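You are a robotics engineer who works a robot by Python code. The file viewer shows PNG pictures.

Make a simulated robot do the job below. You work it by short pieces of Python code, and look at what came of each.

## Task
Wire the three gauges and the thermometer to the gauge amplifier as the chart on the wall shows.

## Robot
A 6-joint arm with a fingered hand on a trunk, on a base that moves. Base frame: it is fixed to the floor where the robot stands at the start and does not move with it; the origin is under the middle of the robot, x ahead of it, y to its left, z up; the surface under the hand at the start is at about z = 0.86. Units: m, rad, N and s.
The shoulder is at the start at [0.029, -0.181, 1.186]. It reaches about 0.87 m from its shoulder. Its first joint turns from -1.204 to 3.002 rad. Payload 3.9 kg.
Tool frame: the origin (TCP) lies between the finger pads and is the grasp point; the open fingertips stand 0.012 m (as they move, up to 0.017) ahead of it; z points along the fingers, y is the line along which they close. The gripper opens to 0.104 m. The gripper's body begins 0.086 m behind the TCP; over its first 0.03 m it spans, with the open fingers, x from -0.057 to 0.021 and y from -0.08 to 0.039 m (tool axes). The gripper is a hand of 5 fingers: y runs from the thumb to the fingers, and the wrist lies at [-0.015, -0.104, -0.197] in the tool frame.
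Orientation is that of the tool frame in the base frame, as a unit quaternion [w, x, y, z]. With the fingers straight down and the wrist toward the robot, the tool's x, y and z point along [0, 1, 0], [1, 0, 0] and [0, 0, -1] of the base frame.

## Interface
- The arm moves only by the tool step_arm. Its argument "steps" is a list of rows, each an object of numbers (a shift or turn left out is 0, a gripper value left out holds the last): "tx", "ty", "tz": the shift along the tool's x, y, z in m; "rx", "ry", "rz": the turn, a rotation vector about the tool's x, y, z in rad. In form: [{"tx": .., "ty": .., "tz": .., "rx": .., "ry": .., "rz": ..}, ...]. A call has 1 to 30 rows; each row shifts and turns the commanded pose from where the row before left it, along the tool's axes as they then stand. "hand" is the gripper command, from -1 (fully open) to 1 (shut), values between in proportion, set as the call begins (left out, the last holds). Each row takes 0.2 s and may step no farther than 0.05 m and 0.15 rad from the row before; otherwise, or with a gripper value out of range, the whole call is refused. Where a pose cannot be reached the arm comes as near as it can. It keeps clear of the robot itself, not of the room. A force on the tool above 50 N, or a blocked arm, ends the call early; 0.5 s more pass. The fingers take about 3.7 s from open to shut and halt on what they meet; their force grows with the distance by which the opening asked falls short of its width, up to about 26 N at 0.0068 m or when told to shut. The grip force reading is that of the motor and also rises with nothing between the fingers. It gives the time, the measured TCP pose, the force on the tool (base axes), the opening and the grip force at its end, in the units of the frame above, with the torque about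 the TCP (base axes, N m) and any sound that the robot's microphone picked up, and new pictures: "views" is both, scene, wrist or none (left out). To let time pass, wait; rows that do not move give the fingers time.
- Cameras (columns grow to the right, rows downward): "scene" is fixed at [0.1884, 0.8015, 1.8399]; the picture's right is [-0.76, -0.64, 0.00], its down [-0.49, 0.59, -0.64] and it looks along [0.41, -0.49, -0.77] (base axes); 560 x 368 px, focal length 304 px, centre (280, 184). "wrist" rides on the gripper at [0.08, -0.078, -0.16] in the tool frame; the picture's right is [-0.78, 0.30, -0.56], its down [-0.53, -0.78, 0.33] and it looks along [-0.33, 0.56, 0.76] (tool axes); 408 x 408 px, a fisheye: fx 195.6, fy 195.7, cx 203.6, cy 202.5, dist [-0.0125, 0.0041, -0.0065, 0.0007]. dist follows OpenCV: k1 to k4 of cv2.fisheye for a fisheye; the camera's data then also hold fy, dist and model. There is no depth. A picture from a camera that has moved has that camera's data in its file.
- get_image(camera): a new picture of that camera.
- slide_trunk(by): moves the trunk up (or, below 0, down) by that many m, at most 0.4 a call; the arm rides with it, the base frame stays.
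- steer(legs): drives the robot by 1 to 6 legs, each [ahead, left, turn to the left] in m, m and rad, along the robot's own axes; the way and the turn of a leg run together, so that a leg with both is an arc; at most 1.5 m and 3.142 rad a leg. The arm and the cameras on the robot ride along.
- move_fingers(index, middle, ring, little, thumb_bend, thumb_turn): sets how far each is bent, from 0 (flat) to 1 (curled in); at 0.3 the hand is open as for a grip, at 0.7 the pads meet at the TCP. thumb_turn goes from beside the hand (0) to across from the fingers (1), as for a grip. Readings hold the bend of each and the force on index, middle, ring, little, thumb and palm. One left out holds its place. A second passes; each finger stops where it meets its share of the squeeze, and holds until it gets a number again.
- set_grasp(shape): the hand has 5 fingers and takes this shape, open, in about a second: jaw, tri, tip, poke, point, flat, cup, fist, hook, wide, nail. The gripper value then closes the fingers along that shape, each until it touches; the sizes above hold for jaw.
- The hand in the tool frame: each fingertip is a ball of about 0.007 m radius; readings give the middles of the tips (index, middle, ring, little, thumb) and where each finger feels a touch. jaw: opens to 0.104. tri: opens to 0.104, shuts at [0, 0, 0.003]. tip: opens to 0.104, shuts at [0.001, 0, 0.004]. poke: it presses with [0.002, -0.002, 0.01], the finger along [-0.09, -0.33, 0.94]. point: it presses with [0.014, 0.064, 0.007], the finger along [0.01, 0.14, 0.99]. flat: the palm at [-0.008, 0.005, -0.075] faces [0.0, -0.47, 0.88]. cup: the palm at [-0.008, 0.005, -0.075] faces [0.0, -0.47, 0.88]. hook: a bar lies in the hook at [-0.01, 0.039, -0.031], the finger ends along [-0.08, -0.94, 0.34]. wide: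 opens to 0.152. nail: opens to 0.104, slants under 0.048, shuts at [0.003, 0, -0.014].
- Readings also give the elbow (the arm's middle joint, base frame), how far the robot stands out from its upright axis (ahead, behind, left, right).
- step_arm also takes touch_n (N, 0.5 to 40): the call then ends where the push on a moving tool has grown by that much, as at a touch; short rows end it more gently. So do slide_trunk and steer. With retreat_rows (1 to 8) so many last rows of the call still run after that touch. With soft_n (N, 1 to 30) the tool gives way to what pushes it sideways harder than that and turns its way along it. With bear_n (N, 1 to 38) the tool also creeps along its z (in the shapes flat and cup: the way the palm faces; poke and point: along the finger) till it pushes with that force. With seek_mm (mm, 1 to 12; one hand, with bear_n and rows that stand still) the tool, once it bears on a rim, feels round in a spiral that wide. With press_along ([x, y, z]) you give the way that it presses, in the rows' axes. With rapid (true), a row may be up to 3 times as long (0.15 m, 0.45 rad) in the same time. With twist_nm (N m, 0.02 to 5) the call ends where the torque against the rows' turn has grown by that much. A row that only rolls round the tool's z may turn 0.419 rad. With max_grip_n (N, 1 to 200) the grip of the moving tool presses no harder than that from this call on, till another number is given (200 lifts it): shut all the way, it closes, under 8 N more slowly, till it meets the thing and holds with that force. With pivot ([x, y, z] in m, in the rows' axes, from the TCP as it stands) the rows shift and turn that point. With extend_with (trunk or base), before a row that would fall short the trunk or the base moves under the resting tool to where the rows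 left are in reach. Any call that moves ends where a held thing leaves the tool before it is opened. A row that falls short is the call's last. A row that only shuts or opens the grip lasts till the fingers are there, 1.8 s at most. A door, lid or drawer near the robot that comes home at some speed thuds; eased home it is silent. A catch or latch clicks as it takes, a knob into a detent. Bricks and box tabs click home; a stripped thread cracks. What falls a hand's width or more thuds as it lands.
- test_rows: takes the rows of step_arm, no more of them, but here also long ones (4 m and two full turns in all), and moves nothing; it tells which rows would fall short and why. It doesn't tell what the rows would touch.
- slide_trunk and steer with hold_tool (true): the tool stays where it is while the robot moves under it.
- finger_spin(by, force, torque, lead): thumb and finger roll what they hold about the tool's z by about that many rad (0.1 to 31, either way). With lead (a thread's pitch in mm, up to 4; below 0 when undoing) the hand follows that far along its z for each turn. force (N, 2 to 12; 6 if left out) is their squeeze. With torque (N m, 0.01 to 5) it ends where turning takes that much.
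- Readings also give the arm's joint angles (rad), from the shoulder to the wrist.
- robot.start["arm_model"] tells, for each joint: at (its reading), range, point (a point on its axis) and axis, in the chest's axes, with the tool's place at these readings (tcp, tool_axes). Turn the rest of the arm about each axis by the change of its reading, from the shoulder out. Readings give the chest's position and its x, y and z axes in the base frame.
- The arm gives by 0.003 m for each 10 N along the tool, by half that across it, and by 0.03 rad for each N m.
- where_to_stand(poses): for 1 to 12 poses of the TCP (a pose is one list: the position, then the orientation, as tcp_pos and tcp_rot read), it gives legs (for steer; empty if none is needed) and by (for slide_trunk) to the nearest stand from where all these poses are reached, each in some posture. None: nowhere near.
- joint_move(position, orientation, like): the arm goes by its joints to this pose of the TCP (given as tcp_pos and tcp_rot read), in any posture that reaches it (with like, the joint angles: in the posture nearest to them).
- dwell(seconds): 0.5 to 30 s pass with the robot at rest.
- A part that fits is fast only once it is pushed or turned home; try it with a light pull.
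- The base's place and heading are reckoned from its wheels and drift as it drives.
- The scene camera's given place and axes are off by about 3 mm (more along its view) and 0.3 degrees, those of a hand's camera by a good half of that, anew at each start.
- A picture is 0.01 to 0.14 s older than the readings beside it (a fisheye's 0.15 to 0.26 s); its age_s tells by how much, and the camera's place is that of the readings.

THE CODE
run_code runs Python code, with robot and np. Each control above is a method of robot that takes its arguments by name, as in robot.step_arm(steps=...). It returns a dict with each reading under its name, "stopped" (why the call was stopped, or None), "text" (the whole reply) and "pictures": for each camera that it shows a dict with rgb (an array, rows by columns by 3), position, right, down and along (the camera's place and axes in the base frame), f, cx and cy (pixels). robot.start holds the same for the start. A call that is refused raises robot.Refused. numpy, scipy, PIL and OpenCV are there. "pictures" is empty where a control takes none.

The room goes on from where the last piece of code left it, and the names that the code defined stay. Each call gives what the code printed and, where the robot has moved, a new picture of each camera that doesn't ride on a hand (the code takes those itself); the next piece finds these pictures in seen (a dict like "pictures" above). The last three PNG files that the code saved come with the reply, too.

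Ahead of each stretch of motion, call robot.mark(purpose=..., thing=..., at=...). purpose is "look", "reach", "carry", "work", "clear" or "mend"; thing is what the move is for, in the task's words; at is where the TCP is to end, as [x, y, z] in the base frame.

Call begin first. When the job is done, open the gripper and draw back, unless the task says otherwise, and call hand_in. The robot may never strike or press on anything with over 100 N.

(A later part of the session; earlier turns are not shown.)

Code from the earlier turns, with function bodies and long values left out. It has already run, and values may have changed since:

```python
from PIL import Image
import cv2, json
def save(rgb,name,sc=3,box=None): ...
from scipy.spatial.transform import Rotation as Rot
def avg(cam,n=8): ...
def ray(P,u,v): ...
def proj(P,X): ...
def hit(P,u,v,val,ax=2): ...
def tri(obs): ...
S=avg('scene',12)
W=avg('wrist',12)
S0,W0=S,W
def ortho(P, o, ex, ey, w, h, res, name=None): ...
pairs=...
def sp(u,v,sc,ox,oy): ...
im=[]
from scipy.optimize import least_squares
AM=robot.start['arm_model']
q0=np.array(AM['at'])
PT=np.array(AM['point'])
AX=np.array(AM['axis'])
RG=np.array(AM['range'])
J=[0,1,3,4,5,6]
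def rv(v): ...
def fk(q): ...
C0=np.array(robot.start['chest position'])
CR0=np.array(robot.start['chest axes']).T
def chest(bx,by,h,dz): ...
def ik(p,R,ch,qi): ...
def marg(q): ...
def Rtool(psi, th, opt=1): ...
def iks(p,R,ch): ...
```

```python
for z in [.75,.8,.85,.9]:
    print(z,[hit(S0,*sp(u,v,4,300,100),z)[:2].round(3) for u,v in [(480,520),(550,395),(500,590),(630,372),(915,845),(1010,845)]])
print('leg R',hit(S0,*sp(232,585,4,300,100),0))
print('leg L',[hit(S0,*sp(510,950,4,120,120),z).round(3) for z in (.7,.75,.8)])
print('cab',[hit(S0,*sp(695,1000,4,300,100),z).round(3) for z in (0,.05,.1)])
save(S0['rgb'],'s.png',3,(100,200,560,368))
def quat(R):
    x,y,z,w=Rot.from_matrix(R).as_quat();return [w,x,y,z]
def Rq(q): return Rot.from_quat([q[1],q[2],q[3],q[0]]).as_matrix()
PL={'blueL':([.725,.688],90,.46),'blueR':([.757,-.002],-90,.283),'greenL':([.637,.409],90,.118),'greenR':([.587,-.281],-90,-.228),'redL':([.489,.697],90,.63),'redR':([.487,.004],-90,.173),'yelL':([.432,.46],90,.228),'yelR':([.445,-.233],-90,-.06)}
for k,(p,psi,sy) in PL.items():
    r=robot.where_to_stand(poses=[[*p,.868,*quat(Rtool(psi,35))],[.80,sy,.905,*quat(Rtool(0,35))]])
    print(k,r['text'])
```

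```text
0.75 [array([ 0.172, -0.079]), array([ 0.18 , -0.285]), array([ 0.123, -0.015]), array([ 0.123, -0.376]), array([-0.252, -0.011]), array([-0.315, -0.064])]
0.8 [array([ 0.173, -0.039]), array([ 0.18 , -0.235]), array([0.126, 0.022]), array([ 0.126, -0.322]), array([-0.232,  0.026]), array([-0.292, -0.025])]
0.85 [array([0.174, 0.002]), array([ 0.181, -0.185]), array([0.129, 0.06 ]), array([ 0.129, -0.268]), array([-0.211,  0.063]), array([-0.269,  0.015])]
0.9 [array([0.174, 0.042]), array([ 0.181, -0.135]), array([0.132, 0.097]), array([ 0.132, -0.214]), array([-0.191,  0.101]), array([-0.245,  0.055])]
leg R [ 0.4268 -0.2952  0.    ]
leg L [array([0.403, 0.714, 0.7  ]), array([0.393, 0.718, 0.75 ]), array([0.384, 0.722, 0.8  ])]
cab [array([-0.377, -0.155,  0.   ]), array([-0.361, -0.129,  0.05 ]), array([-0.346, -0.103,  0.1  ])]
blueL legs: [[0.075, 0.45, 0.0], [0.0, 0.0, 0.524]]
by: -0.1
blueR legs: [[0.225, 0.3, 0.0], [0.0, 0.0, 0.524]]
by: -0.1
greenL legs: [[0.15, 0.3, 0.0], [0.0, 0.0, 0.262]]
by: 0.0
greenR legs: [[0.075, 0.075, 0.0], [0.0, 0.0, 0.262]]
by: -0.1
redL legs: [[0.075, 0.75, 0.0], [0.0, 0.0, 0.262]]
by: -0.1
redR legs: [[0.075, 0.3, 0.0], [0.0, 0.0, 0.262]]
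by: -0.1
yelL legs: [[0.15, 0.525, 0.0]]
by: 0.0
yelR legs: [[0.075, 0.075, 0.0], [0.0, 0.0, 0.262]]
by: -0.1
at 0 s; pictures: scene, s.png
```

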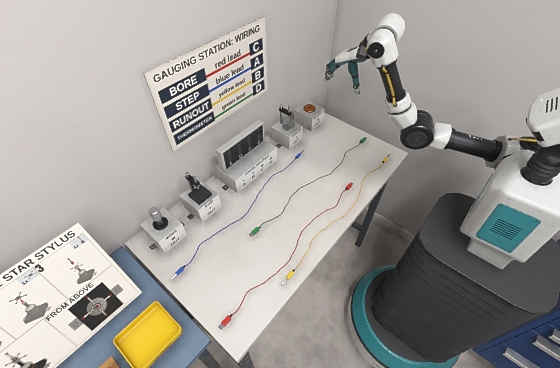

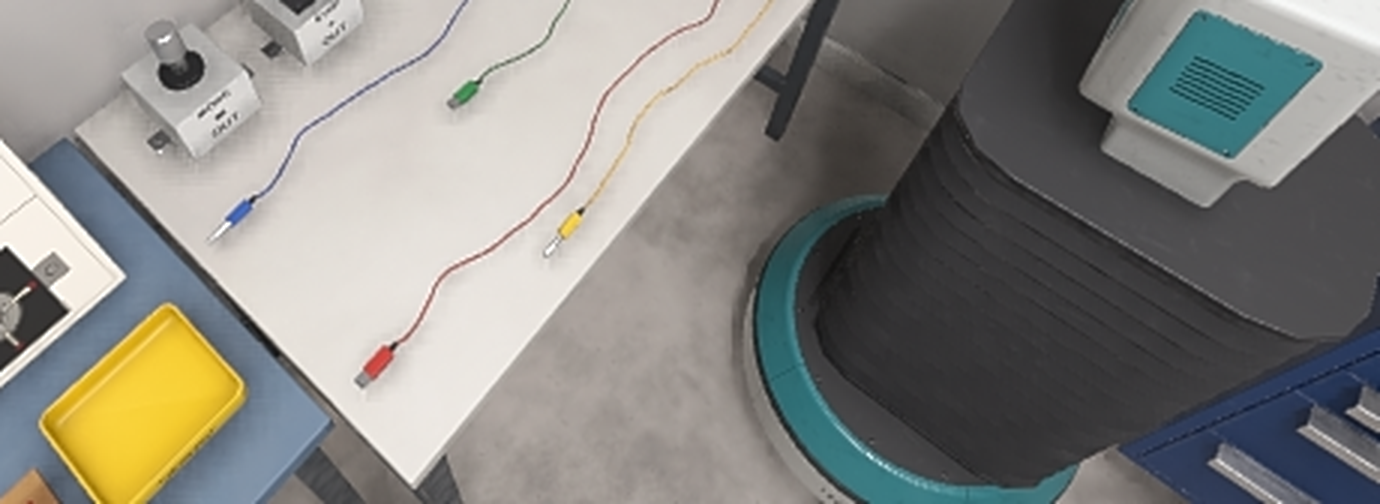

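```python
import time
def fkJ(q):
    R=np.eye(3);t=np.zeros(3);P=[];A=[]
    for i in J:
        P.append(R@PT[i]+t);A.append(R@AX[i])
        Ri=rv(AX[i]*(q[i]-q0[i]));t=R@(PT[i]-Ri@PT[i])+t;R=R@Ri
    p=R@TCP0+t;P=np.array(P);A=np.array(A)
    return p,R@TA0,P,np.vstack([np.cross(A,p-P).T,0.2*A.T])
TCP0=np.array(AM['tcp']);TA0=np.array(AM['tool_axes']).T
def ik(p,R,ch,qi,n=25):
    c,CR=ch;pl=CR.T@(np.array(p)-c);Rl=CR.T@R;q=np.array(qi,float)
    for k in range(n):
        a,b,P,Jm=fkJ(q);e=np.r_[pl-a,0.2*cv2.Rodrigues(Rl@b.T)[0].ravel()]
        if np.linalg.norm(e)<2e-4:break
        d=Jm.T@np.linalg.solve(Jm@Jm.T+1e-4*np.eye(6),e);d*=min(1,.5/np.abs(d).max());q[J]+=d;q[3]=max(q[3],.5)
    return q,np.linalg.norm(e),P@CR.T+c
def marg(q):
    lo=RG[:,0].copy();lo[3]=.55
    return min(np.min(np.minimum(q[J]-lo[J],RG[J,1]-q[J])),abs(q[5])-.15)
def pathscore(k,b,th,br,opt=1,vb=False):
    p,psi,sy=PL[k];ch=chest(*b)
    q=[.9,.3,0,1.,2.4,1.1,-1.2] if br>0 else [.9,.3,0,1,-.7,-1.1,1.9]
    m=9
    for s in [0,.33,.66,1]:
        q,e,P=ik((1-s)*np.array([.80,sy,.905])+s*np.array([*p,.868]),Rtool(psi*s,th,opt),ch,q,12)
        if e>1e-3:return -1
        m=min(m,marg(q),(P[2][2]-(.97))*4)
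        if vb:print(q.round(2),P[2].round(2),P[4].round(2))
    return m
t=time.time()
for k in PL:
  for br in (1,-1):
    res=[]
    for h,bx in [(-.3,.14),(0,.16),(.3,.14),(.6,.135),(.9,.135),(1.2,.15)]:
      best=max((round(pathscore(k,(bx,by,h,dz),35,br),2),round(by,2),dz) for by in np.arange(-.1,.91,.1) for dz in (0,.08,.16) if abs(by-PL[k][2]-.15)<.5)
      res.append((h,*[float(x) for x in best]))
    print(k,br,res)
print(time.time()-t)
```

```text
blueL 1 [(-0.3, -0.34, 0.5, 0.08), (0, -0.28, 0.4, 0.08), (0.3, -0.13, 0.3, 0.0), (0.6, -0.14, 0.3, 0.16), (0.9, -0.1, 0.2, 0.08), (1.2, -0.18, 0.2, 0.16)]
blueL -1 [(-0.3, 0.07, 0.8, 0.08), (0, 0.29, 0.9, 0.16), (0.3, 0.41, 0.9, 0.16), (0.6, 0.32, 0.7, 0.16), (0.9, 0.25, 0.6, 0.16), (1.2, 0.17, 0.2, 0.16)]
blueR 1 [(-0.3, -1.0, 0.9, 0.16), (0, -1.0, 0.9, 0.16), (0.3, -1.0, 0.9, 0.16), (0.6, -0.41, 0.3, 0.0), (0.9, -0.43, 0.0, 0.0), (1.2, -1.0, 0.9, 0.16)]
blueR -1 [(-0.3, -1.0, 0.9, 0.16), (0, -1.0, 0.9, 0.16), (0.3, -1.0, 0.9, 0.16), (0.6, -0.3, 0.3, 0.0), (0.9, -0.6, 0.3, 0.08), (1.2, -0.86, 0.3, 0.16)]
greenL 1 [(-0.3, -0.37, 0.3, 0.08), (0, -0.24, 0.2, 0.08), (0.3, -0.1, 0.1, 0.08), (0.6, 0.05, 0.0, 0.16), (0.9, 0.18, -0.1, 0.16), (1.2, 0.01, -0.1, 0.16)]
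greenL -1 [(-0.3, -0.03, 0.5, 0.08), (0, 0.23, 0.6, 0.16), (0.3, 0.4, 0.6, 0.16), (0.6, 0.28, 0.4, 0.16), (0.9, 0.19, 0.0, 0.16), (1.2, 0.22, -0.1, 0.16)]
greenR 1 [(-0.3, -0.11, 0.1, 0.08), (0, 0.01, 0.2, 0.16), (0.3, -0.26, 0.1, 0.16), (0.6, -0.57, -0.1, 0.16), (0.9, -1.0, 0.4, 0.16), (1.2, -1.0, 0.4, 0.16)]
greenR -1 [(-0.3, -0.16, 0.1, 0.0), (0, 0.0, 0.3, 0.08), (0.3, -0.1, 0.3, 0.08), (0.6, -0.64, 0.2, 0.16), (0.9, -1.0, 0.4, 0.16), (1.2, -1.0, 0.4, 0.16)]
redL 1 [(-0.3, -0.53, 0.7, 0.0), (0, -0.53, 0.6, 0.08), (0.3, -0.31, 0.5, 0.08), (0.6, -0.23, 0.8, 0.16), (0.9, 0.05, 0.4, 0.16), (1.2, 0.1, 0.4, 0.16)]
redL -1 [(-0.3, -0.14, 0.9, 0.08), (0, 0.19, 0.9, 0.16), (0.3, 0.17, 0.8, 0.16), (0.6, 0.18, 0.7, 0.16), (0.9, 0.22, 0.7, 0.16), (1.2, 0.13, 0.5, 0.16)]
redR 1 [(-0.3, 0.03, 0.5, 0.16), (0, -0.13, 0.5, 0.16), (0.3, -0.4, 0.3, 0.16), (0.6, -0.51, 0.1, 0.16), (0.9, -0.82, -0.1, 0.08), (1.2, -1.0, 0.8, 0.16)]
redR -1 [(-0.3, 0.04, 0.6, 0.08), (0, 0.14, 0.7, 0.08), (0.3, -0.19, 0.7, 0.08), (0.6, -0.76, 0.6, 0.16), (0.9, -1.0, 0.8, 0.16), (1.2, -1.0, 0.8, 0.16)]
yelL 1 [(-0.3, -0.78, 0.5, 0.0), (0, -0.69, 0.4, 0.08), (0.3, -0.37, 0.6, 0.16), (0.6, -0.12, 0.2, 0.16), (0.9, 0.07, 0.2, 0.16), (1.2, 0.1, 0.0, 0.16)]
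yelL -1 [(-0.3, -0.1, 0.6, 0.08), (0, 0.27, 0.7, 0.16), (0.3, 0.26, 0.6, 0.16), (0.6, 0.24, 0.5, 0.16), (0.9, 0.1, 0.4, 0.16), (1.2, -0.06, 0.0, 0.16)]
yelR 1 [(-0.3, 0.02, 0.4, 0.08), (0, -0.28, 0.2, 0.16), (0.3, -0.5, 0.0, 0.16), (0.6, -0.65, -0.1, 0.16), (0.9, -1.0, 0.5, 0.16), (1.2, -1.0, 0.5, 0.16)]
yelR -1 [(-0.3, -0.03, 0.3, 0.08), (0, 0.16, 0.5, 0.08), (0.3, -0.25, 0.5, 0.08), (0.6, -0.76, 0.4, 0.16), (0.9, -1.0, 0.5, 0.16), (1.2, -1.0, 0.5, 0.16)]
6.645796537399292
at 0 s; pictures: none, as the robot has not moved
```

```python
bys=np.arange(-.1,.86,.05)
print('          ',' '.join('%5.2f'%b for b in bys))
for dz in (.1,.15):
 for h in (.3,.5,.7):
  print('h',h,'dz',dz)
  for k in PL:
    opt=1 if k[-1]=='L' else -1
    print('%10s'%k,' '.join('%5.2f'%pathscore(k,(.135,by,h,dz),35 if opt>0 else 42,-1,opt) for by in bys))
```

```text
-0.10 -0.05  0.00  0.05  0.10  0.15  0.20  0.25  0.30  0.35  0.40  0.45  0.50  0.55  0.60  0.65  0.70  0.75  0.80  0.85
h 0.3 dz 0.1
     blueL -1.00 -1.00 -1.00 -1.00 -1.00 -1.00 -1.00 -1.00 -1.00 -1.00 -0.11 -0.06  0.01  0.07  0.02 -0.02 -0.03 -0.00  0.07  0.15
     blueR -1.00 -1.00 -0.08 -0.03  0.04  0.08  0.03  0.01  0.00  0.03  0.09  0.17  0.27 -0.10  0.08 -1.00 -1.00 -1.00 -1.00 -1.00
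    greenL -1.00 -1.00 -1.00 -0.31 -0.30 -0.26 -0.20 -0.11 -0.00 -0.05 -0.06 -0.05  0.03  0.20  0.30  0.22 -0.00 -1.00 -1.00 -1.00
    greenR -0.06 -0.06 -0.04 -0.61 -0.81  0.01 -1.00 -1.00 -1.00 -1.00 -1.00 -1.00 -1.00 -1.00 -1.00 -1.00 -1.00 -1.00 -1.00 -1.00
      redL -1.00 -1.00 -1.00 -1.00 -1.00 -1.00 -1.00 -1.00 -1.00 -1.00 -1.00 -1.00 -1.00 -1.00 -0.40 -0.18  0.01 -0.03 -0.06 -0.04
      redR -0.58 -0.57 -0.53 -0.46 -0.34 -0.19 -0.06 -0.05  0.01  0.18  0.32 -1.00 -1.00 -1.00 -1.00 -1.00 -1.00 -1.00 -1.00 -1.00
      yelL -1.00 -1.00 -1.00 -1.00 -1.00 -1.00 -1.20 -1.09 -0.92 -0.71 -0.46 -0.16 -0.05  0.04 -1.00 -1.00 -1.00 -1.00 -1.00 -1.00
      yelR -0.37 -0.17 -0.06 -0.01  0.14  0.26 -1.00 -1.00 -1.00 -1.00 -1.00 -1.00 -1.00 -1.00 -1.00 -1.00 -1.00 -1.00 -1.00 -1.00
h 0.5 dz 0.1
     blueL -1.00 -1.00 -1.00 -1.00 -1.00 -1.00 -1.00 -1.00 -1.00  0.01  0.06  0.08  0.03 -0.02 -0.04 -0.03  0.05  0.17  0.27  0.30
     blueR -1.00  0.05  0.09  0.09  0.03 -0.01 -0.02  0.00  0.06  0.19  0.34  0.28 -0.14 -1.00 -1.00 -1.00 -1.00 -1.00 -1.00 -1.00
    greenL -1.00 -1.00 -0.18 -0.17 -0.14 -0.09 -0.01 -0.04 -0.06 -0.07 -0.02  0.13  0.38 -1.00 -1.00 -1.00 -1.00 -1.00 -1.00 -1.00
    greenR -0.05 -0.00 -1.00 -1.00 -1.00 -1.00 -1.00 -1.00 -1.00 -1.00 -1.00 -1.00 -1.00 -1.00 -1.00 -1.00 -1.00 -1.00 -1.00 -1.00
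      redL -1.00 -1.00 -1.00 -1.00 -1.00 -1.00 -1.00 -1.00 -1.00 -1.00 -1.00 -1.00 -0.53 -0.40 -0.22 -0.02 -0.06 -0.06 -0.00 -1.00
      redR -0.44 -0.43 -0.38 -0.29 -0.17 -0.07 -0.02  0.08  0.26 -1.00 -1.00 -1.00 -1.00 -1.00 -1.00 -1.00 -1.00 -1.00 -1.00 -1.00
      yelL -1.00 -1.00 -1.00 -1.00 -0.80 -0.92 -0.94 -0.87 -0.74 -0.55 -0.30 -0.01  0.02 -1.00 -1.00 -1.00 -1.00 -1.00 -1.00 -1.00
      yelR -0.20 -0.05  0.07  0.22 -1.00 -1.00 -1.00 -1.00 -1.00 -1.00 -1.00 -1.00 -1.00 -1.00 -1.00 -1.00 -1.00 -1.00 -1.00 -1.00
h 0.7 dz 0.1
     blueL -1.00 -1.00 -1.00 -1.00 -1.00 -1.00 -1.00 -1.00  0.14  0.12  0.05 -0.01 -0.04 -0.03  0.02  0.14  0.35 -1.00 -1.00 -1.00
     blueR  0.18  0.12  0.05  0.01 -0.02 -0.00  0.05  0.19  0.37 -1.00 -1.00 -1.00 -1.00 -1.00 -1.00 -1.00 -1.00 -1.00 -1.00 -1.00
    greenL -1.00 -0.04 -0.03 -0.00  0.02 -0.03 -0.06 -0.06 -0.05  0.05  0.22 -1.00 -1.00 -1.00 -1.00 -1.00 -1.00 -1.00 -1.00 -1.00
    greenR -1.00 -1.00 -1.00 -1.00 -1.00 -1.00 -1.00 -1.00 -1.00 -1.00 -1.00 -1.00 -1.00 -1.00 -1.00 -1.00 -1.00 -1.00 -1.00 -1.00
      redL -1.00 -1.00 -1.00 -1.00 -1.00 -1.00 -1.00 -1.00 -1.00 -1.00 -1.00 -0.41 -0.34 -0.21 -0.05 -0.07 -0.03  0.07 -1.00 -1.00
      redR -0.30 -0.27 -0.21 -0.12 -0.05  0.02  0.14 -1.00 -1.00 -1.00 -1.00 -1.00 -1.00 -1.00 -1.00 -1.00 -1.00 -1.00 -1.00 -1.00
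      yelL -1.00 -1.00 -1.00 -0.54 -0.62 -0.70 -0.73 -0.69 -0.57 -0.39 -0.16  0.02 -1.00 -1.00 -1.00 -1.00 -1.00 -1.00 -1.00 -1.00
      yelR -0.05  0.11  0.21 -1.00 -1.00 -1.00 -1.00 -1.00 -1.00 -1.00 -1.00 -1.00 -1.00 -1.00 -1.00 -1.00 -1.00 -1.00 -1.00 -1.00
h 0.3 dz 0.15
     blueL -1.00 -1.00 -1.00 -1.00 -1.00 -1.00 -1.00 -1.00 -1.00 -1.00 -1.00 -0.01  0.06  0.14  0.21  0.17  0.17  0.19  0.23  0.30
     blueR -1.00 -1.00 -1.00 -1.21 -1.10 -0.97 -0.85 -0.72 -0.61 -0.50 -0.40 -0.30 -0.21 -0.11  0.03 -1.00 -1.00 -1.00 -1.00 -1.00
    greenL -1.00 -1.00 -1.00 -1.00 -0.23 -0.19 -0.13 -0.05  0.07  0.15  0.14  0.15  0.21  0.32  0.42  0.28  0.12 -1.00 -1.00 -1.00
    greenR -0.98 -0.81 -0.64 -0.56 -0.71 -1.00 -1.00 -1.00 -1.00 -1.00 -1.00 -1.00 -1.00 -1.00 -1.00 -1.00 -1.00 -1.00 -1.00 -1.00
      redL -1.00 -1.00 -1.00 -1.00 -1.00 -1.00 -1.00 -1.00 -1.00 -1.00 -1.00 -1.00 -1.00 -1.00 -0.25 -0.08  0.08  0.15  0.14  0.15
      redR -1.00 -2.08 -1.88 -1.65 -1.43 -1.24 -1.05 -0.87 -0.69 -0.84 -1.09  0.10  0.08 -1.00 -1.00 -1.00 -1.00 -1.00 -1.00 -1.00
      yelL -1.00 -1.00 -1.00 -1.00 -1.00 -1.00 -0.80 -0.74 -0.63 -0.47 -0.27 -0.03  0.15  0.20  0.24 -0.12 -0.68 -1.00 -1.00 -1.00
      yelR -1.35 -1.16 -0.98 -0.81 -0.85 -1.13  0.07 -0.01 -1.00 -1.00 -1.00 -1.00 -1.00 -1.00 -1.00 -1.00 -1.00 -1.00 -1.00 -1.00
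h 0.5 dz 0.15
     blueL -1.00 -1.00 -1.00 -1.00 -1.00 -1.00 -1.00 -1.00 -1.00 -1.00  0.10  0.16  0.21  0.17  0.15  0.16  0.22  0.30  0.40  0.35
     blueR -1.00 -1.00  0.13  0.19  0.22  0.19  0.17  0.19  0.23  0.32  0.43  0.29 -0.59  0.03 -0.01 -1.00 -1.00 -1.00 -1.00 -1.00
    greenL -1.00 -1.00 -1.00 -0.11 -0.08 -0.03  0.04  0.14  0.13  0.14  0.17  0.27  0.43  0.24 -0.06 -1.00 -1.00 -1.00 -1.00 -1.00
    greenR  0.15 -0.64 -1.00 -0.02 -1.00 -1.00 -1.00 -1.00 -1.00 -1.00 -1.00 -1.00 -1.00 -1.00 -1.00 -1.00 -1.00 -1.00 -1.00 -1.00
      redL -1.00 -1.00 -1.00 -1.00 -1.00 -1.00 -1.00 -1.00 -1.00 -1.00 -1.00 -1.00 -1.00 -0.25 -0.09  0.10  0.14  0.14  0.19 -0.21
      redR -0.33 -0.30 -0.25 -0.17 -0.06  0.08  0.17  0.27  0.43  0.27  0.12 -1.00 -1.00 -1.00 -1.00 -1.00 -1.00 -1.00 -1.00 -1.00
      yelL -1.00 -1.00 -1.00 -1.00 -1.00 -0.65 -0.66 -0.61 -0.50 -0.34 -0.14  0.10  0.19 -1.00 -0.04 -1.00 -1.00 -1.00 -1.00 -1.00
      yelR -0.07  0.10  0.24  0.39  0.26  0.10 -1.00 -1.00 -1.00 -1.00 -1.00 -1.00 -1.00 -1.00 -1.00 -1.00 -1.00 -1.00 -1.00 -1.00
h 0.7 dz 0.15
     blueL -1.00 -1.00 -1.00 -1.00 -1.00 -1.00 -1.00 -1.00 -1.00  0.22  0.23  0.18  0.16  0.16  0.20  0.28  0.41  0.28 -0.06 -1.00
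     blueR -1.00  0.25  0.24  0.20  0.18  0.18  0.22  0.31  0.45  0.32  0.14 -1.00 -1.00 -1.00 -1.00 -1.00 -1.00 -1.00 -1.00 -1.00
    greenL -1.00 -1.00  0.02  0.04  0.08  0.15  0.14  0.14  0.15  0.22  0.33  0.20 -1.00 -1.00 -1.00 -1.00 -1.00 -1.00 -1.00 -1.00
    greenR  0.16  0.11 -1.00 -1.00 -1.00 -1.00 -1.00 -1.00 -1.00 -1.00 -1.00 -1.00 -1.00 -1.00 -1.00 -1.00 -1.00 -1.00 -1.00 -1.00
      redL -1.00 -1.00 -1.00 -1.00 -1.00 -1.00 -1.00 -1.00 -1.00 -1.00 -1.00 -1.00 -0.20 -0.09  0.07  0.13  0.16  0.23  0.01 -0.46
      redR -0.21 -0.17 -0.11 -0.03  0.08  0.23  0.33  0.28  0.16 -1.00 -1.00 -1.00 -1.00 -1.00 -1.00 -1.00 -1.00 -1.00 -1.00 -1.00
      yelL -1.00 -1.00 -1.00 -1.00 -0.45 -0.49 -0.50 -0.46 -0.36 -0.22 -0.03  0.20 -1.00 -0.16 -1.00 -1.00 -1.00 -1.00 -1.00 -1.00
      yelR  0.05  0.22  0.34  0.18 -1.00 -1.00 -1.00 -1.00 -1.00 -1.00 -1.00 -1.00 -1.00 -1.00 -1.00 -1.00 -1.00 -1.00 -1.00 -1.00
at 0 s; pictures: none, as the robot has not moved
```

```python
robot.mark(purpose='reach',thing='blue lead, left plug',at=[0.725,0.688,0.868])
r=robot.set_grasp(shape='tip');print(r['text'])
S1=avg('scene',4);W1=avg('wrist',8)
r=robot.slide_trunk(by=0.15);print(r['text'])
W2=avg('wrist',8);S2=avg('scene',4)
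save(S1['rgb'],'s2.png',14,(315,35,385,105))
save(W1['rgb'],'w.png',6,(150,140,330,320))
save(W2['rgb'],'w2.png',3)
```

```text
t: 0.9
tcp_pos: [0.6095, -0.0274, 1.2729]
tcp_rot: [-0.001, 0.707, 0.707, 0.0]
force: [0.6, -0.2, -0.1]
wrist_torque: [-0.02, 0.01, 0.02]
opening: 0.0984
finger_force: 0.1
shape: tip
bend: [0.31, 0.9, 0.93, 0.92, 0.3, 0.97]
finger forces: [0.0, 0.0, 0.0, 0.1, 0.0, 0.0]
fingertips: [[-0.0002, 0.058, 0.0019], [-0.0087, -0.0042, -0.0424], [-0.0254, -0.0077, -0.0529], [-0.0378, -0.0077, -0.0548], [-0.0002, -0.0593, 0.0014]]
joint angles: [1.637, -0.41, 0.0, 1.068, -0.271, -2.014, 0.215]
elbow: [0.3342, -0.0508, 1.2153]
trunk travel left (down, up): [-0.292, 0.165]
robot x, y, heading: [-0.0002, -0.0003, 0.0]
stands out: [0.677, 0.292, 0.284, 0.284]
chest position: [-0.0078, -0.0017, 1.1877]
chest axes: [[0.9972, 0.0001, -0.075], [0.0, 1.0, 0.0009], [0.075, -0.0008, 0.9972]]
t: 3.3
tcp_pos: [0.6107, -0.0269, 1.4199]
tcp_rot: [-0.001, 0.707, 0.707, 0.0]
force: [0.1, 0.5, 0.7]
wrist_torque: [0.0, -0.02, 0.02]
opening: 0.0983
finger_force: 0.0
shape: tip
bend: [0.31, 0.93, 0.95, 0.96, 0.3, 0.97]
finger forces: [0.0, 0.0, 0.1, 0.0, 0.0, 0.1]
fingertips: [[-0.0002, 0.058, 0.0019], [-0.009, -0.004, -0.0475], [-0.0249, -0.0069, -0.0545], [-0.0377, -0.008, -0.0622], [-0.0004, -0.0604, 0.0017]]
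joint angles: [1.593, -0.389, 0.0, 0.972, -0.239, -1.946, 0.234]
elbow: [0.3132, -0.0557, 1.3746]
trunk travel left (down, up): [-0.442, 0.015]
robot x, y, heading: [-0.0002, -0.0003, 0.0]
stands out: [0.677, 0.292, 0.284, 0.284]
chest position: [-0.0265, -0.0012, 1.3363]
chest axes: [[1.0, 0.0, -0.0033], [0.0, 1.0, 0.0009], [0.0033, -0.0009, 1.0]]
at 3 s; pictures: scene, s2.png, w.png, w2.png
```

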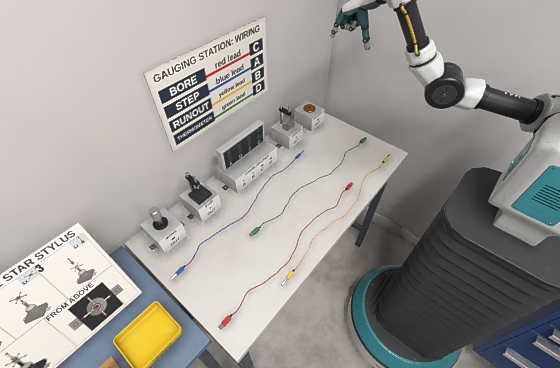

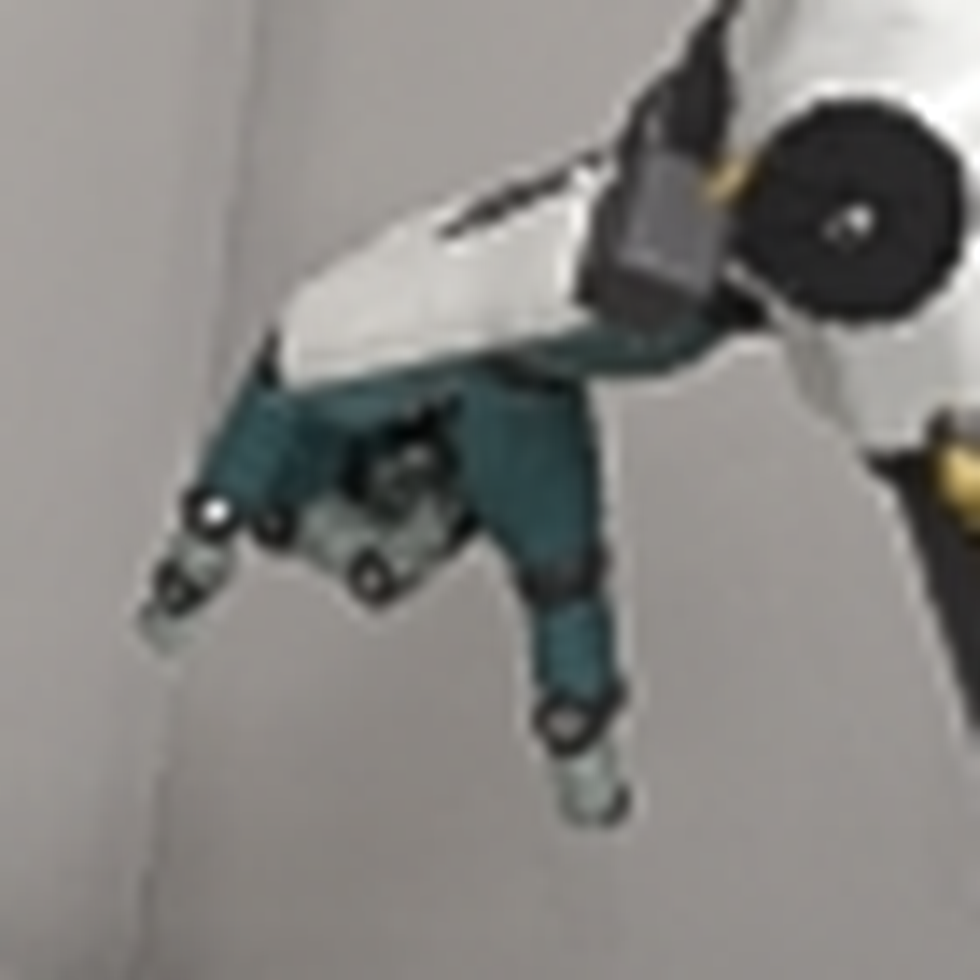

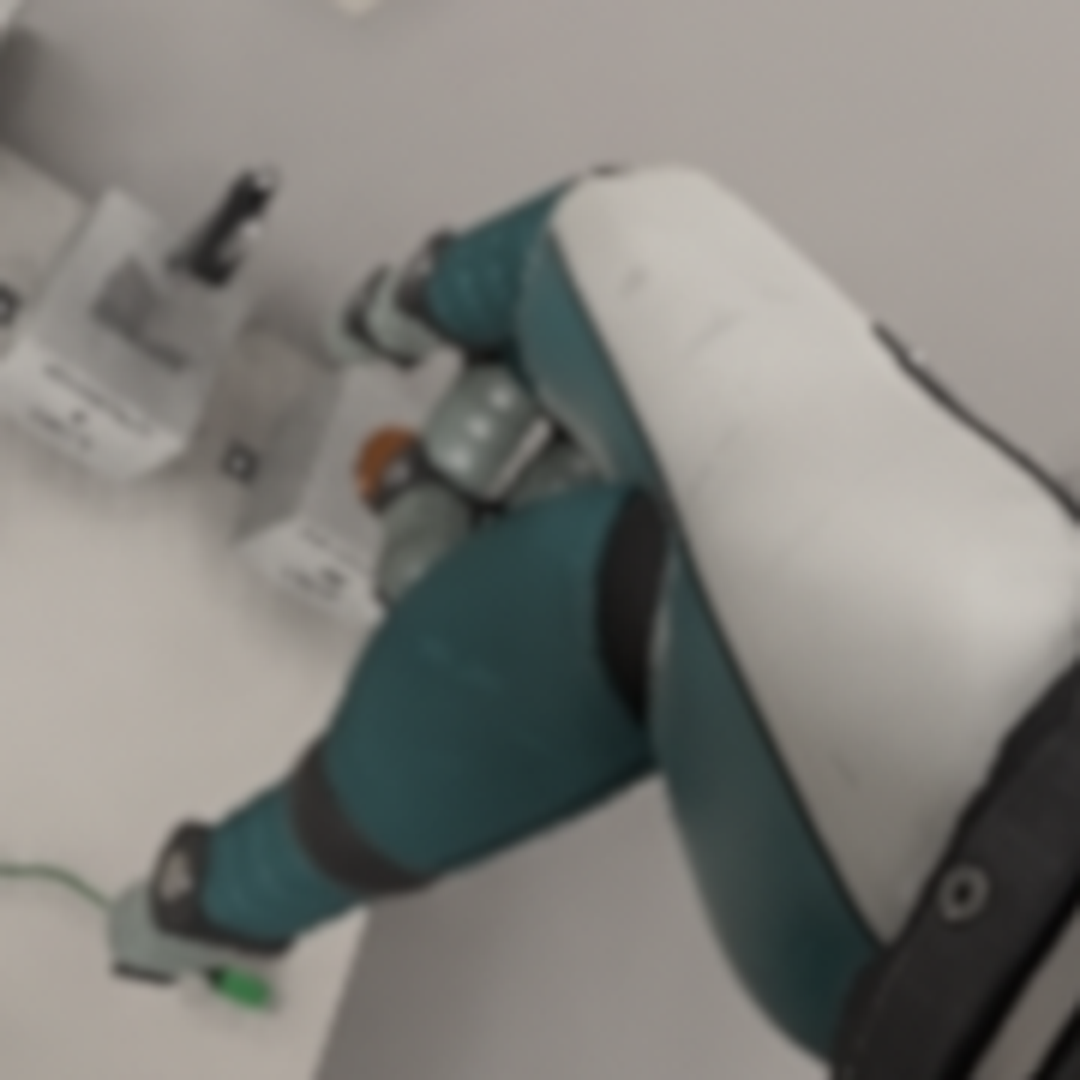

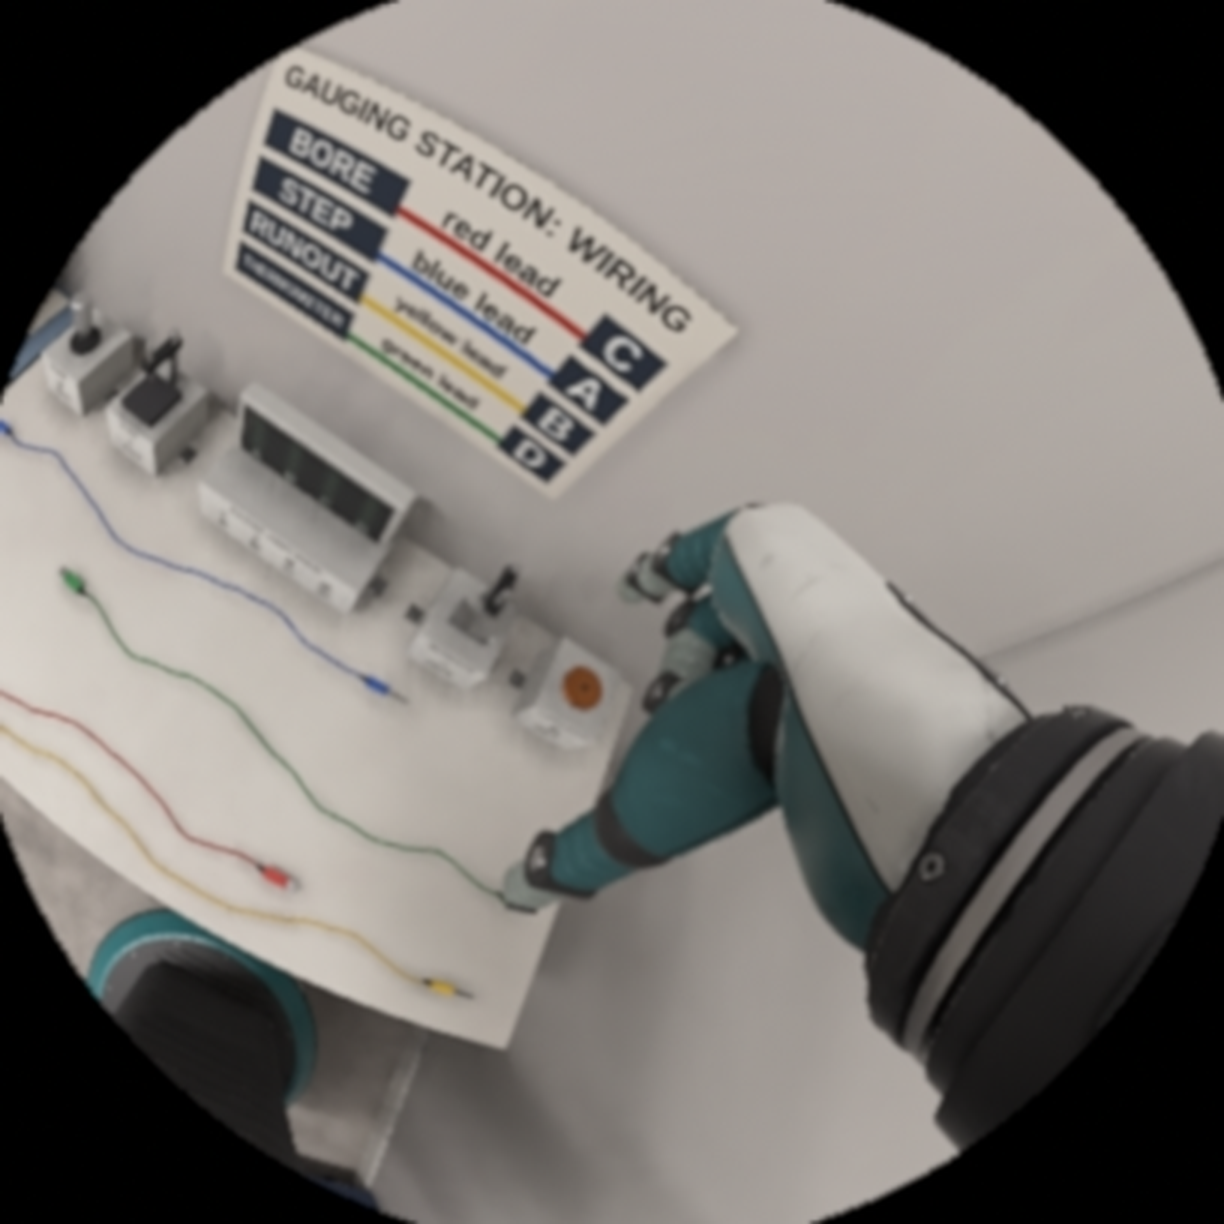

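```python
def chest(bx,by,h,dz):
    Rz=rv([0,0,h]);return Rz@np.array([-.0078-.125*dz,-.0015,1.1877+dz*.99])+[bx,by,0],Rz@rv([0,.075-.478*dz,0])
def pathscore(k,b,th,br,opt=1,vb=False):
    p,psi,sy=PL[k];ch=chest(*b)
    q=[.8,.5,0,1,-.7,-1.1,1.9] if opt>0 else [.8,.5,0,1,.9,-.9,-1.7]
    m=9
    for s in [0,.25,.5,.75,1]:
        q,e,P=ik((1-s)*np.array([.805,sy,.905])+s*np.array([*p,.868]),Rtool(psi*s,th,opt),ch,q,25)
        if e>1e-3:return -1
        m=min(m,marg(q),(P[2][2]-(.96))*4)
        if vb:print(q.round(2),P[2].round(2),P[4].round(2))
    return m
print('          ',' '.join('%5.2f'%b for b in bys))
for h in (.5,.6,.7):
  print('h',h)
  for k in PL:
    opt=1 if k[-1]=='L' else -1
    print('%10s'%k,' '.join('%5.2f'%pathscore(k,(.135,by,h,.15),33,-1,opt) for by in bys))
Sx=avg('scene',2)
for z in [1.05,1.1]: print(z,[hit(Sx,u,v,z)[:2].round(3) for u,v in [(472,170),(444,205),(447,217),(490,166)]])
save(Sx['rgb'],'s.png',4,(330,120,560,368))
```

```text
-0.10 -0.05  0.00  0.05  0.10  0.15  0.20  0.25  0.30  0.35  0.40  0.45  0.50  0.55  0.60  0.65  0.70  0.75  0.80  0.85
h 0.5
     blueL -1.00 -1.00 -1.00 -1.00 -1.00 -1.00 -1.00 -1.00 -1.00 -1.00 -0.05  0.17  0.24  0.24  0.22  0.22  0.25  0.32  0.42  0.41
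     blueR -1.00 -1.00 -1.00  0.24  0.29  0.26  0.26  0.27  0.32  0.40  0.50  0.43  0.30  0.18  0.12 -1.00 -1.00 -1.00 -1.00 -1.00
    greenL -1.00 -1.00 -1.00 -1.00 -0.06 -0.02  0.05  0.14  0.18  0.18  0.20  0.28  0.42  0.35  0.13 -2.23 -1.89 -1.00 -1.00 -1.00
    greenR  0.20  0.26  0.37  0.19 -0.21 -1.00 -1.00 -1.00 -1.00 -1.00 -1.00 -1.00 -1.00 -1.00 -1.00 -1.00 -1.00 -1.00 -1.00 -1.00
      redL -1.00 -1.00 -1.00 -1.00 -1.00 -1.00 -1.00 -1.00 -1.00 -1.00 -1.00 -1.00 -1.00 -1.00 -0.09  0.09  0.19  0.20  0.22  0.09
      redR -0.33 -0.30 -0.24 -0.15 -0.03  0.12  0.21  0.32  0.38  0.20 -1.00 -1.00 -1.00 -1.00 -1.00 -1.00 -1.00 -1.00 -1.00 -1.00
      yelL -1.00 -1.00 -1.00 -1.00 -1.00 -1.00 -0.60 -0.57 -0.48 -0.34 -0.16  0.07  0.20  0.23 -1.00 -1.00 -1.00 -1.00 -1.00 -1.00
      yelR -0.04  0.15  0.29  0.31  0.14 -1.00 -1.00 -1.00 -1.00 -1.00 -1.00 -1.00 -1.00 -1.00 -1.00 -1.00 -1.00 -1.00 -1.00 -1.00
h 0.6
     blueL -1.00 -1.00 -1.00 -1.00 -1.00 -1.00 -1.00 -1.00 -1.00 -1.00  0.14  0.26  0.25  0.22  0.21  0.24  0.31  0.42  0.39  0.22
     blueR -1.00 -1.00  0.18  0.30  0.26  0.25  0.26  0.31  0.39  0.50  0.43  0.25  0.05 -1.00 -1.00 -1.00 -1.00 -1.00 -1.00 -1.00
    greenL -1.00 -1.00 -1.00 -0.02  0.01  0.07  0.14  0.19  0.18  0.19  0.26  0.38  0.37  0.14 -1.00 -1.00 -1.00 -1.00 -1.00 -1.00
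    greenR  0.24  0.32  0.06 -1.00 -1.00 -1.00 -1.00 -1.00 -1.00 -1.00 -1.00 -1.00 -1.00 -1.00 -1.00 -1.00 -1.00 -1.00 -1.00 -1.00
      redL -1.00 -1.00 -1.00 -1.00 -1.00 -1.00 -1.00 -1.00 -1.00 -1.00 -1.00 -1.00 -1.00 -0.16 -0.02  0.17  0.19  0.21  0.21 -0.14
      redR -0.27 -0.23 -0.17 -0.08  0.04  0.20  0.29  0.37  0.24 -1.00 -1.00 -1.00 -1.00 -1.00 -1.00 -1.00 -1.00 -1.00 -1.00 -1.00
      yelL -1.00 -1.00 -1.00 -1.00 -1.00 -0.51 -0.53 -0.50 -0.41 -0.28 -0.10  0.13  0.21  0.14 -0.06 -1.00 -1.00 -1.00 -1.00 -1.00
      yelR  0.03  0.22  0.34  0.20 -1.00 -1.00 -1.00 -1.00 -1.00 -1.00 -1.00 -1.00 -1.00 -1.00 -1.00 -1.00 -1.00 -1.00 -1.00 -1.00
h 0.7
     blueL -1.00 -1.00 -1.00 -1.00 -1.00 -1.00 -1.00 -1.00 -1.00  0.03  0.28  0.26  0.22  0.21  0.24  0.30  0.41  0.38  0.19 -0.06
     blueR -1.00  0.01  0.31  0.27  0.25  0.26  0.30  0.39  0.50  0.39  0.17 -1.00 -1.00 -1.00 -1.00 -1.00 -1.00 -1.00 -1.00 -1.00
    greenL -1.00 -1.00 -0.02  0.06  0.10  0.15  0.19  0.18  0.19  0.23  0.35  0.36  0.07 -1.00 -1.00 -1.00 -1.00 -1.00 -1.00 -1.00
    greenR  0.31 -1.00 -1.00 -1.00 -1.00 -1.00 -1.00 -1.00 -1.00 -1.00 -1.00 -1.00 -1.00 -1.00 -1.00 -1.00 -1.00 -1.00 -1.00 -1.00
      redL -1.00 -1.00 -1.00 -1.00 -1.00 -1.00 -1.00 -1.00 -1.00 -1.00 -1.00 -1.00 -1.00 -0.08  0.06  0.19  0.21  0.25  0.06 -0.31
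      redR -0.21 -0.17 -0.10 -0.01  0.12  0.26  0.37  0.30 -1.00 -1.00 -1.00 -1.00 -1.00 -1.00 -1.00 -1.00 -1.00 -1.00 -1.00 -1.00
      yelL -1.00 -1.00 -1.00 -1.00 -1.00 -0.44 -0.45 -0.43 -0.35 -0.22 -0.04  0.17  0.19  0.03 -1.00 -1.00 -1.00 -1.00 -1.00 -1.00
      yelR  0.09  0.28  0.25  0.09 -1.00 -1.00 -1.00 -1.00 -1.00 -1.00 -1.00 -1.00 -1.00 -1.00 -1.00 -1.00 -1.00 -1.00 -1.00 -1.00
1.05 [array([ 0.139, -0.188]), array([0.157, 0.025]), array([0.132, 0.065]), array([ 0.097, -0.249])]
1.1 [array([ 0.142, -0.125]), array([0.159, 0.074]), array([0.136, 0.111]), array([ 0.102, -0.183])]
at 3 s; pictures: s.png
```

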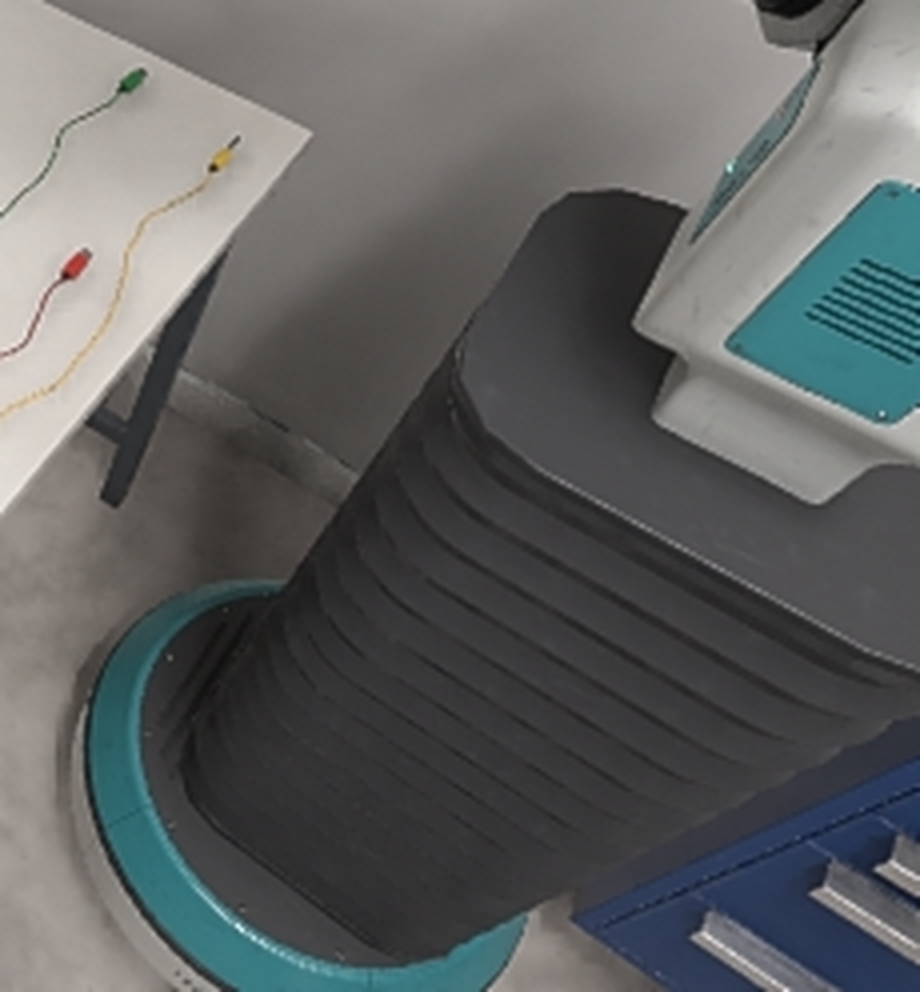

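```python
ST={'r':r}
def drive(x,y,h):
    x0,y0,h0=ST['r']['robot x, y, heading'];th=h-h0
    d=rv([0,0,-h0-th/2])@np.array([x-x0,y-y0,0])/np.sinc(th/2/np.pi)
    r=robot.steer(legs=[[float(d[0]),float(d[1]),float(th)]]);ST['r']=r;return r
r=drive(.135,.44,.55);print(r['text'])
W3=avg('wrist',8);save(W3['rgb'],'w.png',3)
```

```text
t: 6.7
tcp_pos: [0.6727, 0.7486, 1.4213]
tcp_rot: [-0.001, 0.49, 0.872, -0.001]
force: [0.2, -0.4, -0.8]
wrist_torque: [-0.02, -0.05, -0.01]
opening: 0.0983
finger_force: 0.1
shape: tip
bend: [0.31, 0.93, 0.95, 0.96, 0.3, 0.97]
finger forces: [0.1, 0.1, 0.0, 0.1, 0.1, 0.1]
fingertips: [[-0.0002, 0.058, 0.0019], [-0.009, -0.004, -0.0475], [-0.0249, -0.0069, -0.0545], [-0.0377, -0.008, -0.0622], [-0.0004, -0.0604, 0.0017]]
joint angles: [1.599, -0.389, 0.0, 0.965, -0.237, -1.944, 0.234]
elbow: [0.434, 0.5717, 1.3775]
trunk travel left (down, up): [-0.439, 0.018]
robot x, y, heading: [0.139, 0.4528, 0.547]
stands out: [0.678, 0.284, 0.297, 0.284]
chest position: [0.1137, 0.4387, 1.3363]
chest axes: [[0.8538, 0.5207, -0.0036], [-0.5207, 0.8538, 0.0002], [0.0032, 0.0017, 1.0]]
at 7 s; pictures: scene, w.png
```

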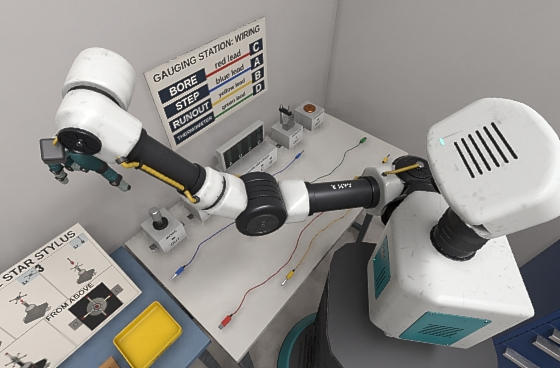

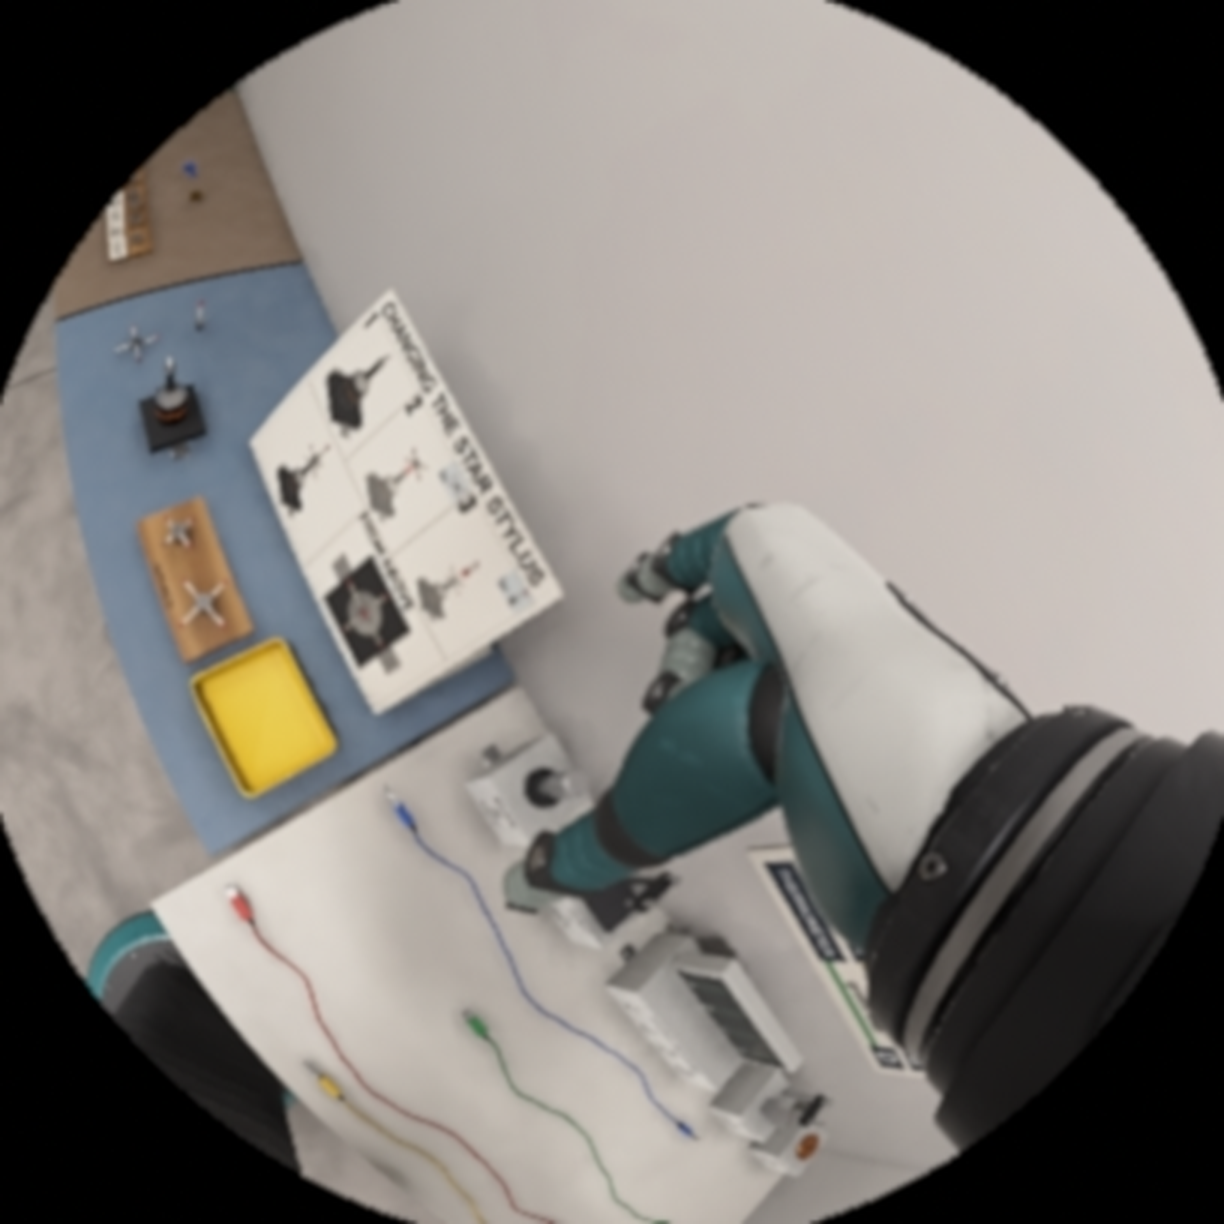

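```python
from scipy.interpolate import PchipInterpolator
def pose():
    r=ST['r'];return np.array(r['tcp_pos']),Rq(r['tcp_rot'])
def rvec(R): return Rot.from_matrix(R).as_rotvec()
def mkrows(way,vs=.04,vr=.12,start=None,minrows=1):
    p,R=start or pose();W=[(p,R)]+[(np.array(a,float),b) for a,b in way]
    L=[max(np.linalg.norm(W[i+1][0]-W[i][0])/vs,np.linalg.norm(rvec(W[i][1].T@W[i+1][1]))/vr,1e-3) for i in range(len(way))]
    T=np.r_[0,np.cumsum(L)];f=PchipInterpolator(T,np.array([w[0] for w in W]))
    def at(t):
        i=min(np.searchsorted(T,t,side='right')-1,len(L)-1);return f(t),W[i][1]@rv(rvec(W[i][1].T@W[i+1][1])*(t-T[i])/L[i])
    ts=np.linspace(0,T[-1],400);PP=[at(t) for t in ts]
    s=np.r_[0,np.cumsum([max(np.linalg.norm(PP[i+1][0]-PP[i][0])/vs,np.linalg.norm(rvec(PP[i][1].T@PP[i+1][1]))/vr,1e-9) for i in range(399)])]
    n=minrows
    while True:
        w=np.minimum(1,np.minimum(np.arange(n)+1,(n-np.arange(n))*.8)/2.)
        if w.sum()>=s[-1]:break
        n+=1
    poses=[at(t) for t in np.interp(np.cumsum(w)/w.sum()*s[-1],s,ts)];rows=[]
    for a,b in poses:
        d=R.T@(a-p);e=rvec(R.T@b);rows.append(dict(zip(['tx','ty','tz','rx','ry','rz'],[float(round(x,6)) for x in (*d,*e)])));p,R=a,b
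    return rows,poses
def check(way,**k):
    rows,poses=mkrows(way,**k);r=ST['r'];ch=(np.array(r['chest position']),np.array(r['chest axes']).T);q=np.array(r['joint angles'])
    for i,(a,b) in enumerate(poses):
        q,e,P=ik(a,b,ch,q)
        if i%3==0 or i==len(poses)-1: print(i,a.round(3),q.round(2),'e%.3f'%e,'elb',P[2].round(2),'wr',P[4].round(2))
    print(len(rows),robot.test_rows(steps=rows[:30])['text'])
def ang(R,opt=None):
    opt=opt or ST.get('opt',1);y=R[:,1]*opt;psi=np.degrees(np.arctan2(y[0],-y[1]));d=np.array([np.cos(np.radians(psi)),np.sin(np.radians(psi)),0])
    return np.round([psi,np.degrees(np.arctan2(R[:,2]@d,-R[2,2])),np.degrees(np.arcsin(R[2,1]))],2)
KNOWN={'stopped','text','t','tcp_pos','tcp_rot','force','wrist_torque','opening','finger_force','shape','bend','finger forces','fingertips','joint angles','elbow','trunk travel left (down, up)','robot x, y, heading','stands out','chest position','chest axes','pictures'}
def show(r):
    print('t',r['t'],'stop:',r['stopped'],'p',r['tcp_pos'],'ang',ang(Rq(r['tcp_rot'])),'F',r['force'],'T',r['wrist_torque'],'op',r['opening'],'ff',r['finger_force'],r['finger forces'],'tips',r['fingertips'][0],r['fingertips'][4])
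    for l in r['text'].split('\n'):
        if l.split(':')[0] not in KNOWN: print('   >',l)
def go(way,vs=.04,vr=.12,start=None,minrows=1,**k):
    rows,poses=mkrows(way,vs,vr,start,minrows);r=robot.step_arm(steps=rows,**k);ST['r']=r;ST['cmd']=poses[-1];show(r);return r
def hand(o): return 1-2*o/.104
print(hit(W3,*sp(403,813,3,0,0),.866),hit(W3,*sp(240,906,3,0,0),.866),hit(W3,*sp(477,1025,3,0,0),.866))
check([([.72,.68,.95],Rtool(90,33))])
```

```text
[0.7221 0.6964 0.866 ] [0.4863 0.7057 0.866 ] [0.6329 0.4173 0.866 ]
0 [0.675 0.746 1.403] [ 1.53 -0.39  0.    1.03 -0.25 -1.93  0.24] e0.000 elb [0.44 0.57 1.35] wr [0.59 0.68 1.6 ]
3 [0.686 0.73  1.291] [ 1.16 -0.4   0.    1.38 -0.34 -1.86  0.3 ] e0.000 elb [0.42 0.57 1.24] wr [0.6  0.64 1.48]
6 [0.697 0.713 1.18 ] [ 0.85 -0.38  0.    1.56 -0.33 -1.67  0.4 ] e0.000 elb [0.39 0.54 1.16] wr [0.61 0.61 1.36]
9 [0.708 0.697 1.069] [ 0.59 -0.31  0.    1.59 -0.25 -1.4   0.56] e0.000 elb [0.36 0.49 1.09] wr [0.61 0.59 1.24]
12 [0.719 0.682 0.965] [ 0.42 -0.23  0.    1.49 -0.17 -1.08  0.74] e0.000 elb [0.34 0.45 1.05] wr [0.62 0.56 1.12]
13 [0.72 0.68 0.95] [ 0.4  -0.22  0.    1.46 -0.16 -1.03  0.76] e0.000 elb [0.33 0.44 1.05] wr [0.62 0.56 1.11]
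14 would fall short: row 4, 5, 6, 7, 8, 9 (row 4: the arm would meet the robot's body; short by 0.038 m and 0.07 rad; the last pose is in reach with the trunk moved by -0.25 m; with extend_with the robot looks for a place from which the rows are in reach)
fingertips at the last pose, as now bent (base frame): [[0.776, 0.68, 0.95], [0.714, 0.646, 0.986], [0.711, 0.628, 0.984], [0.71, 0.614, 0.984], [0.658, 0.68, 0.95]]
at 7 s; pictures: scene
```

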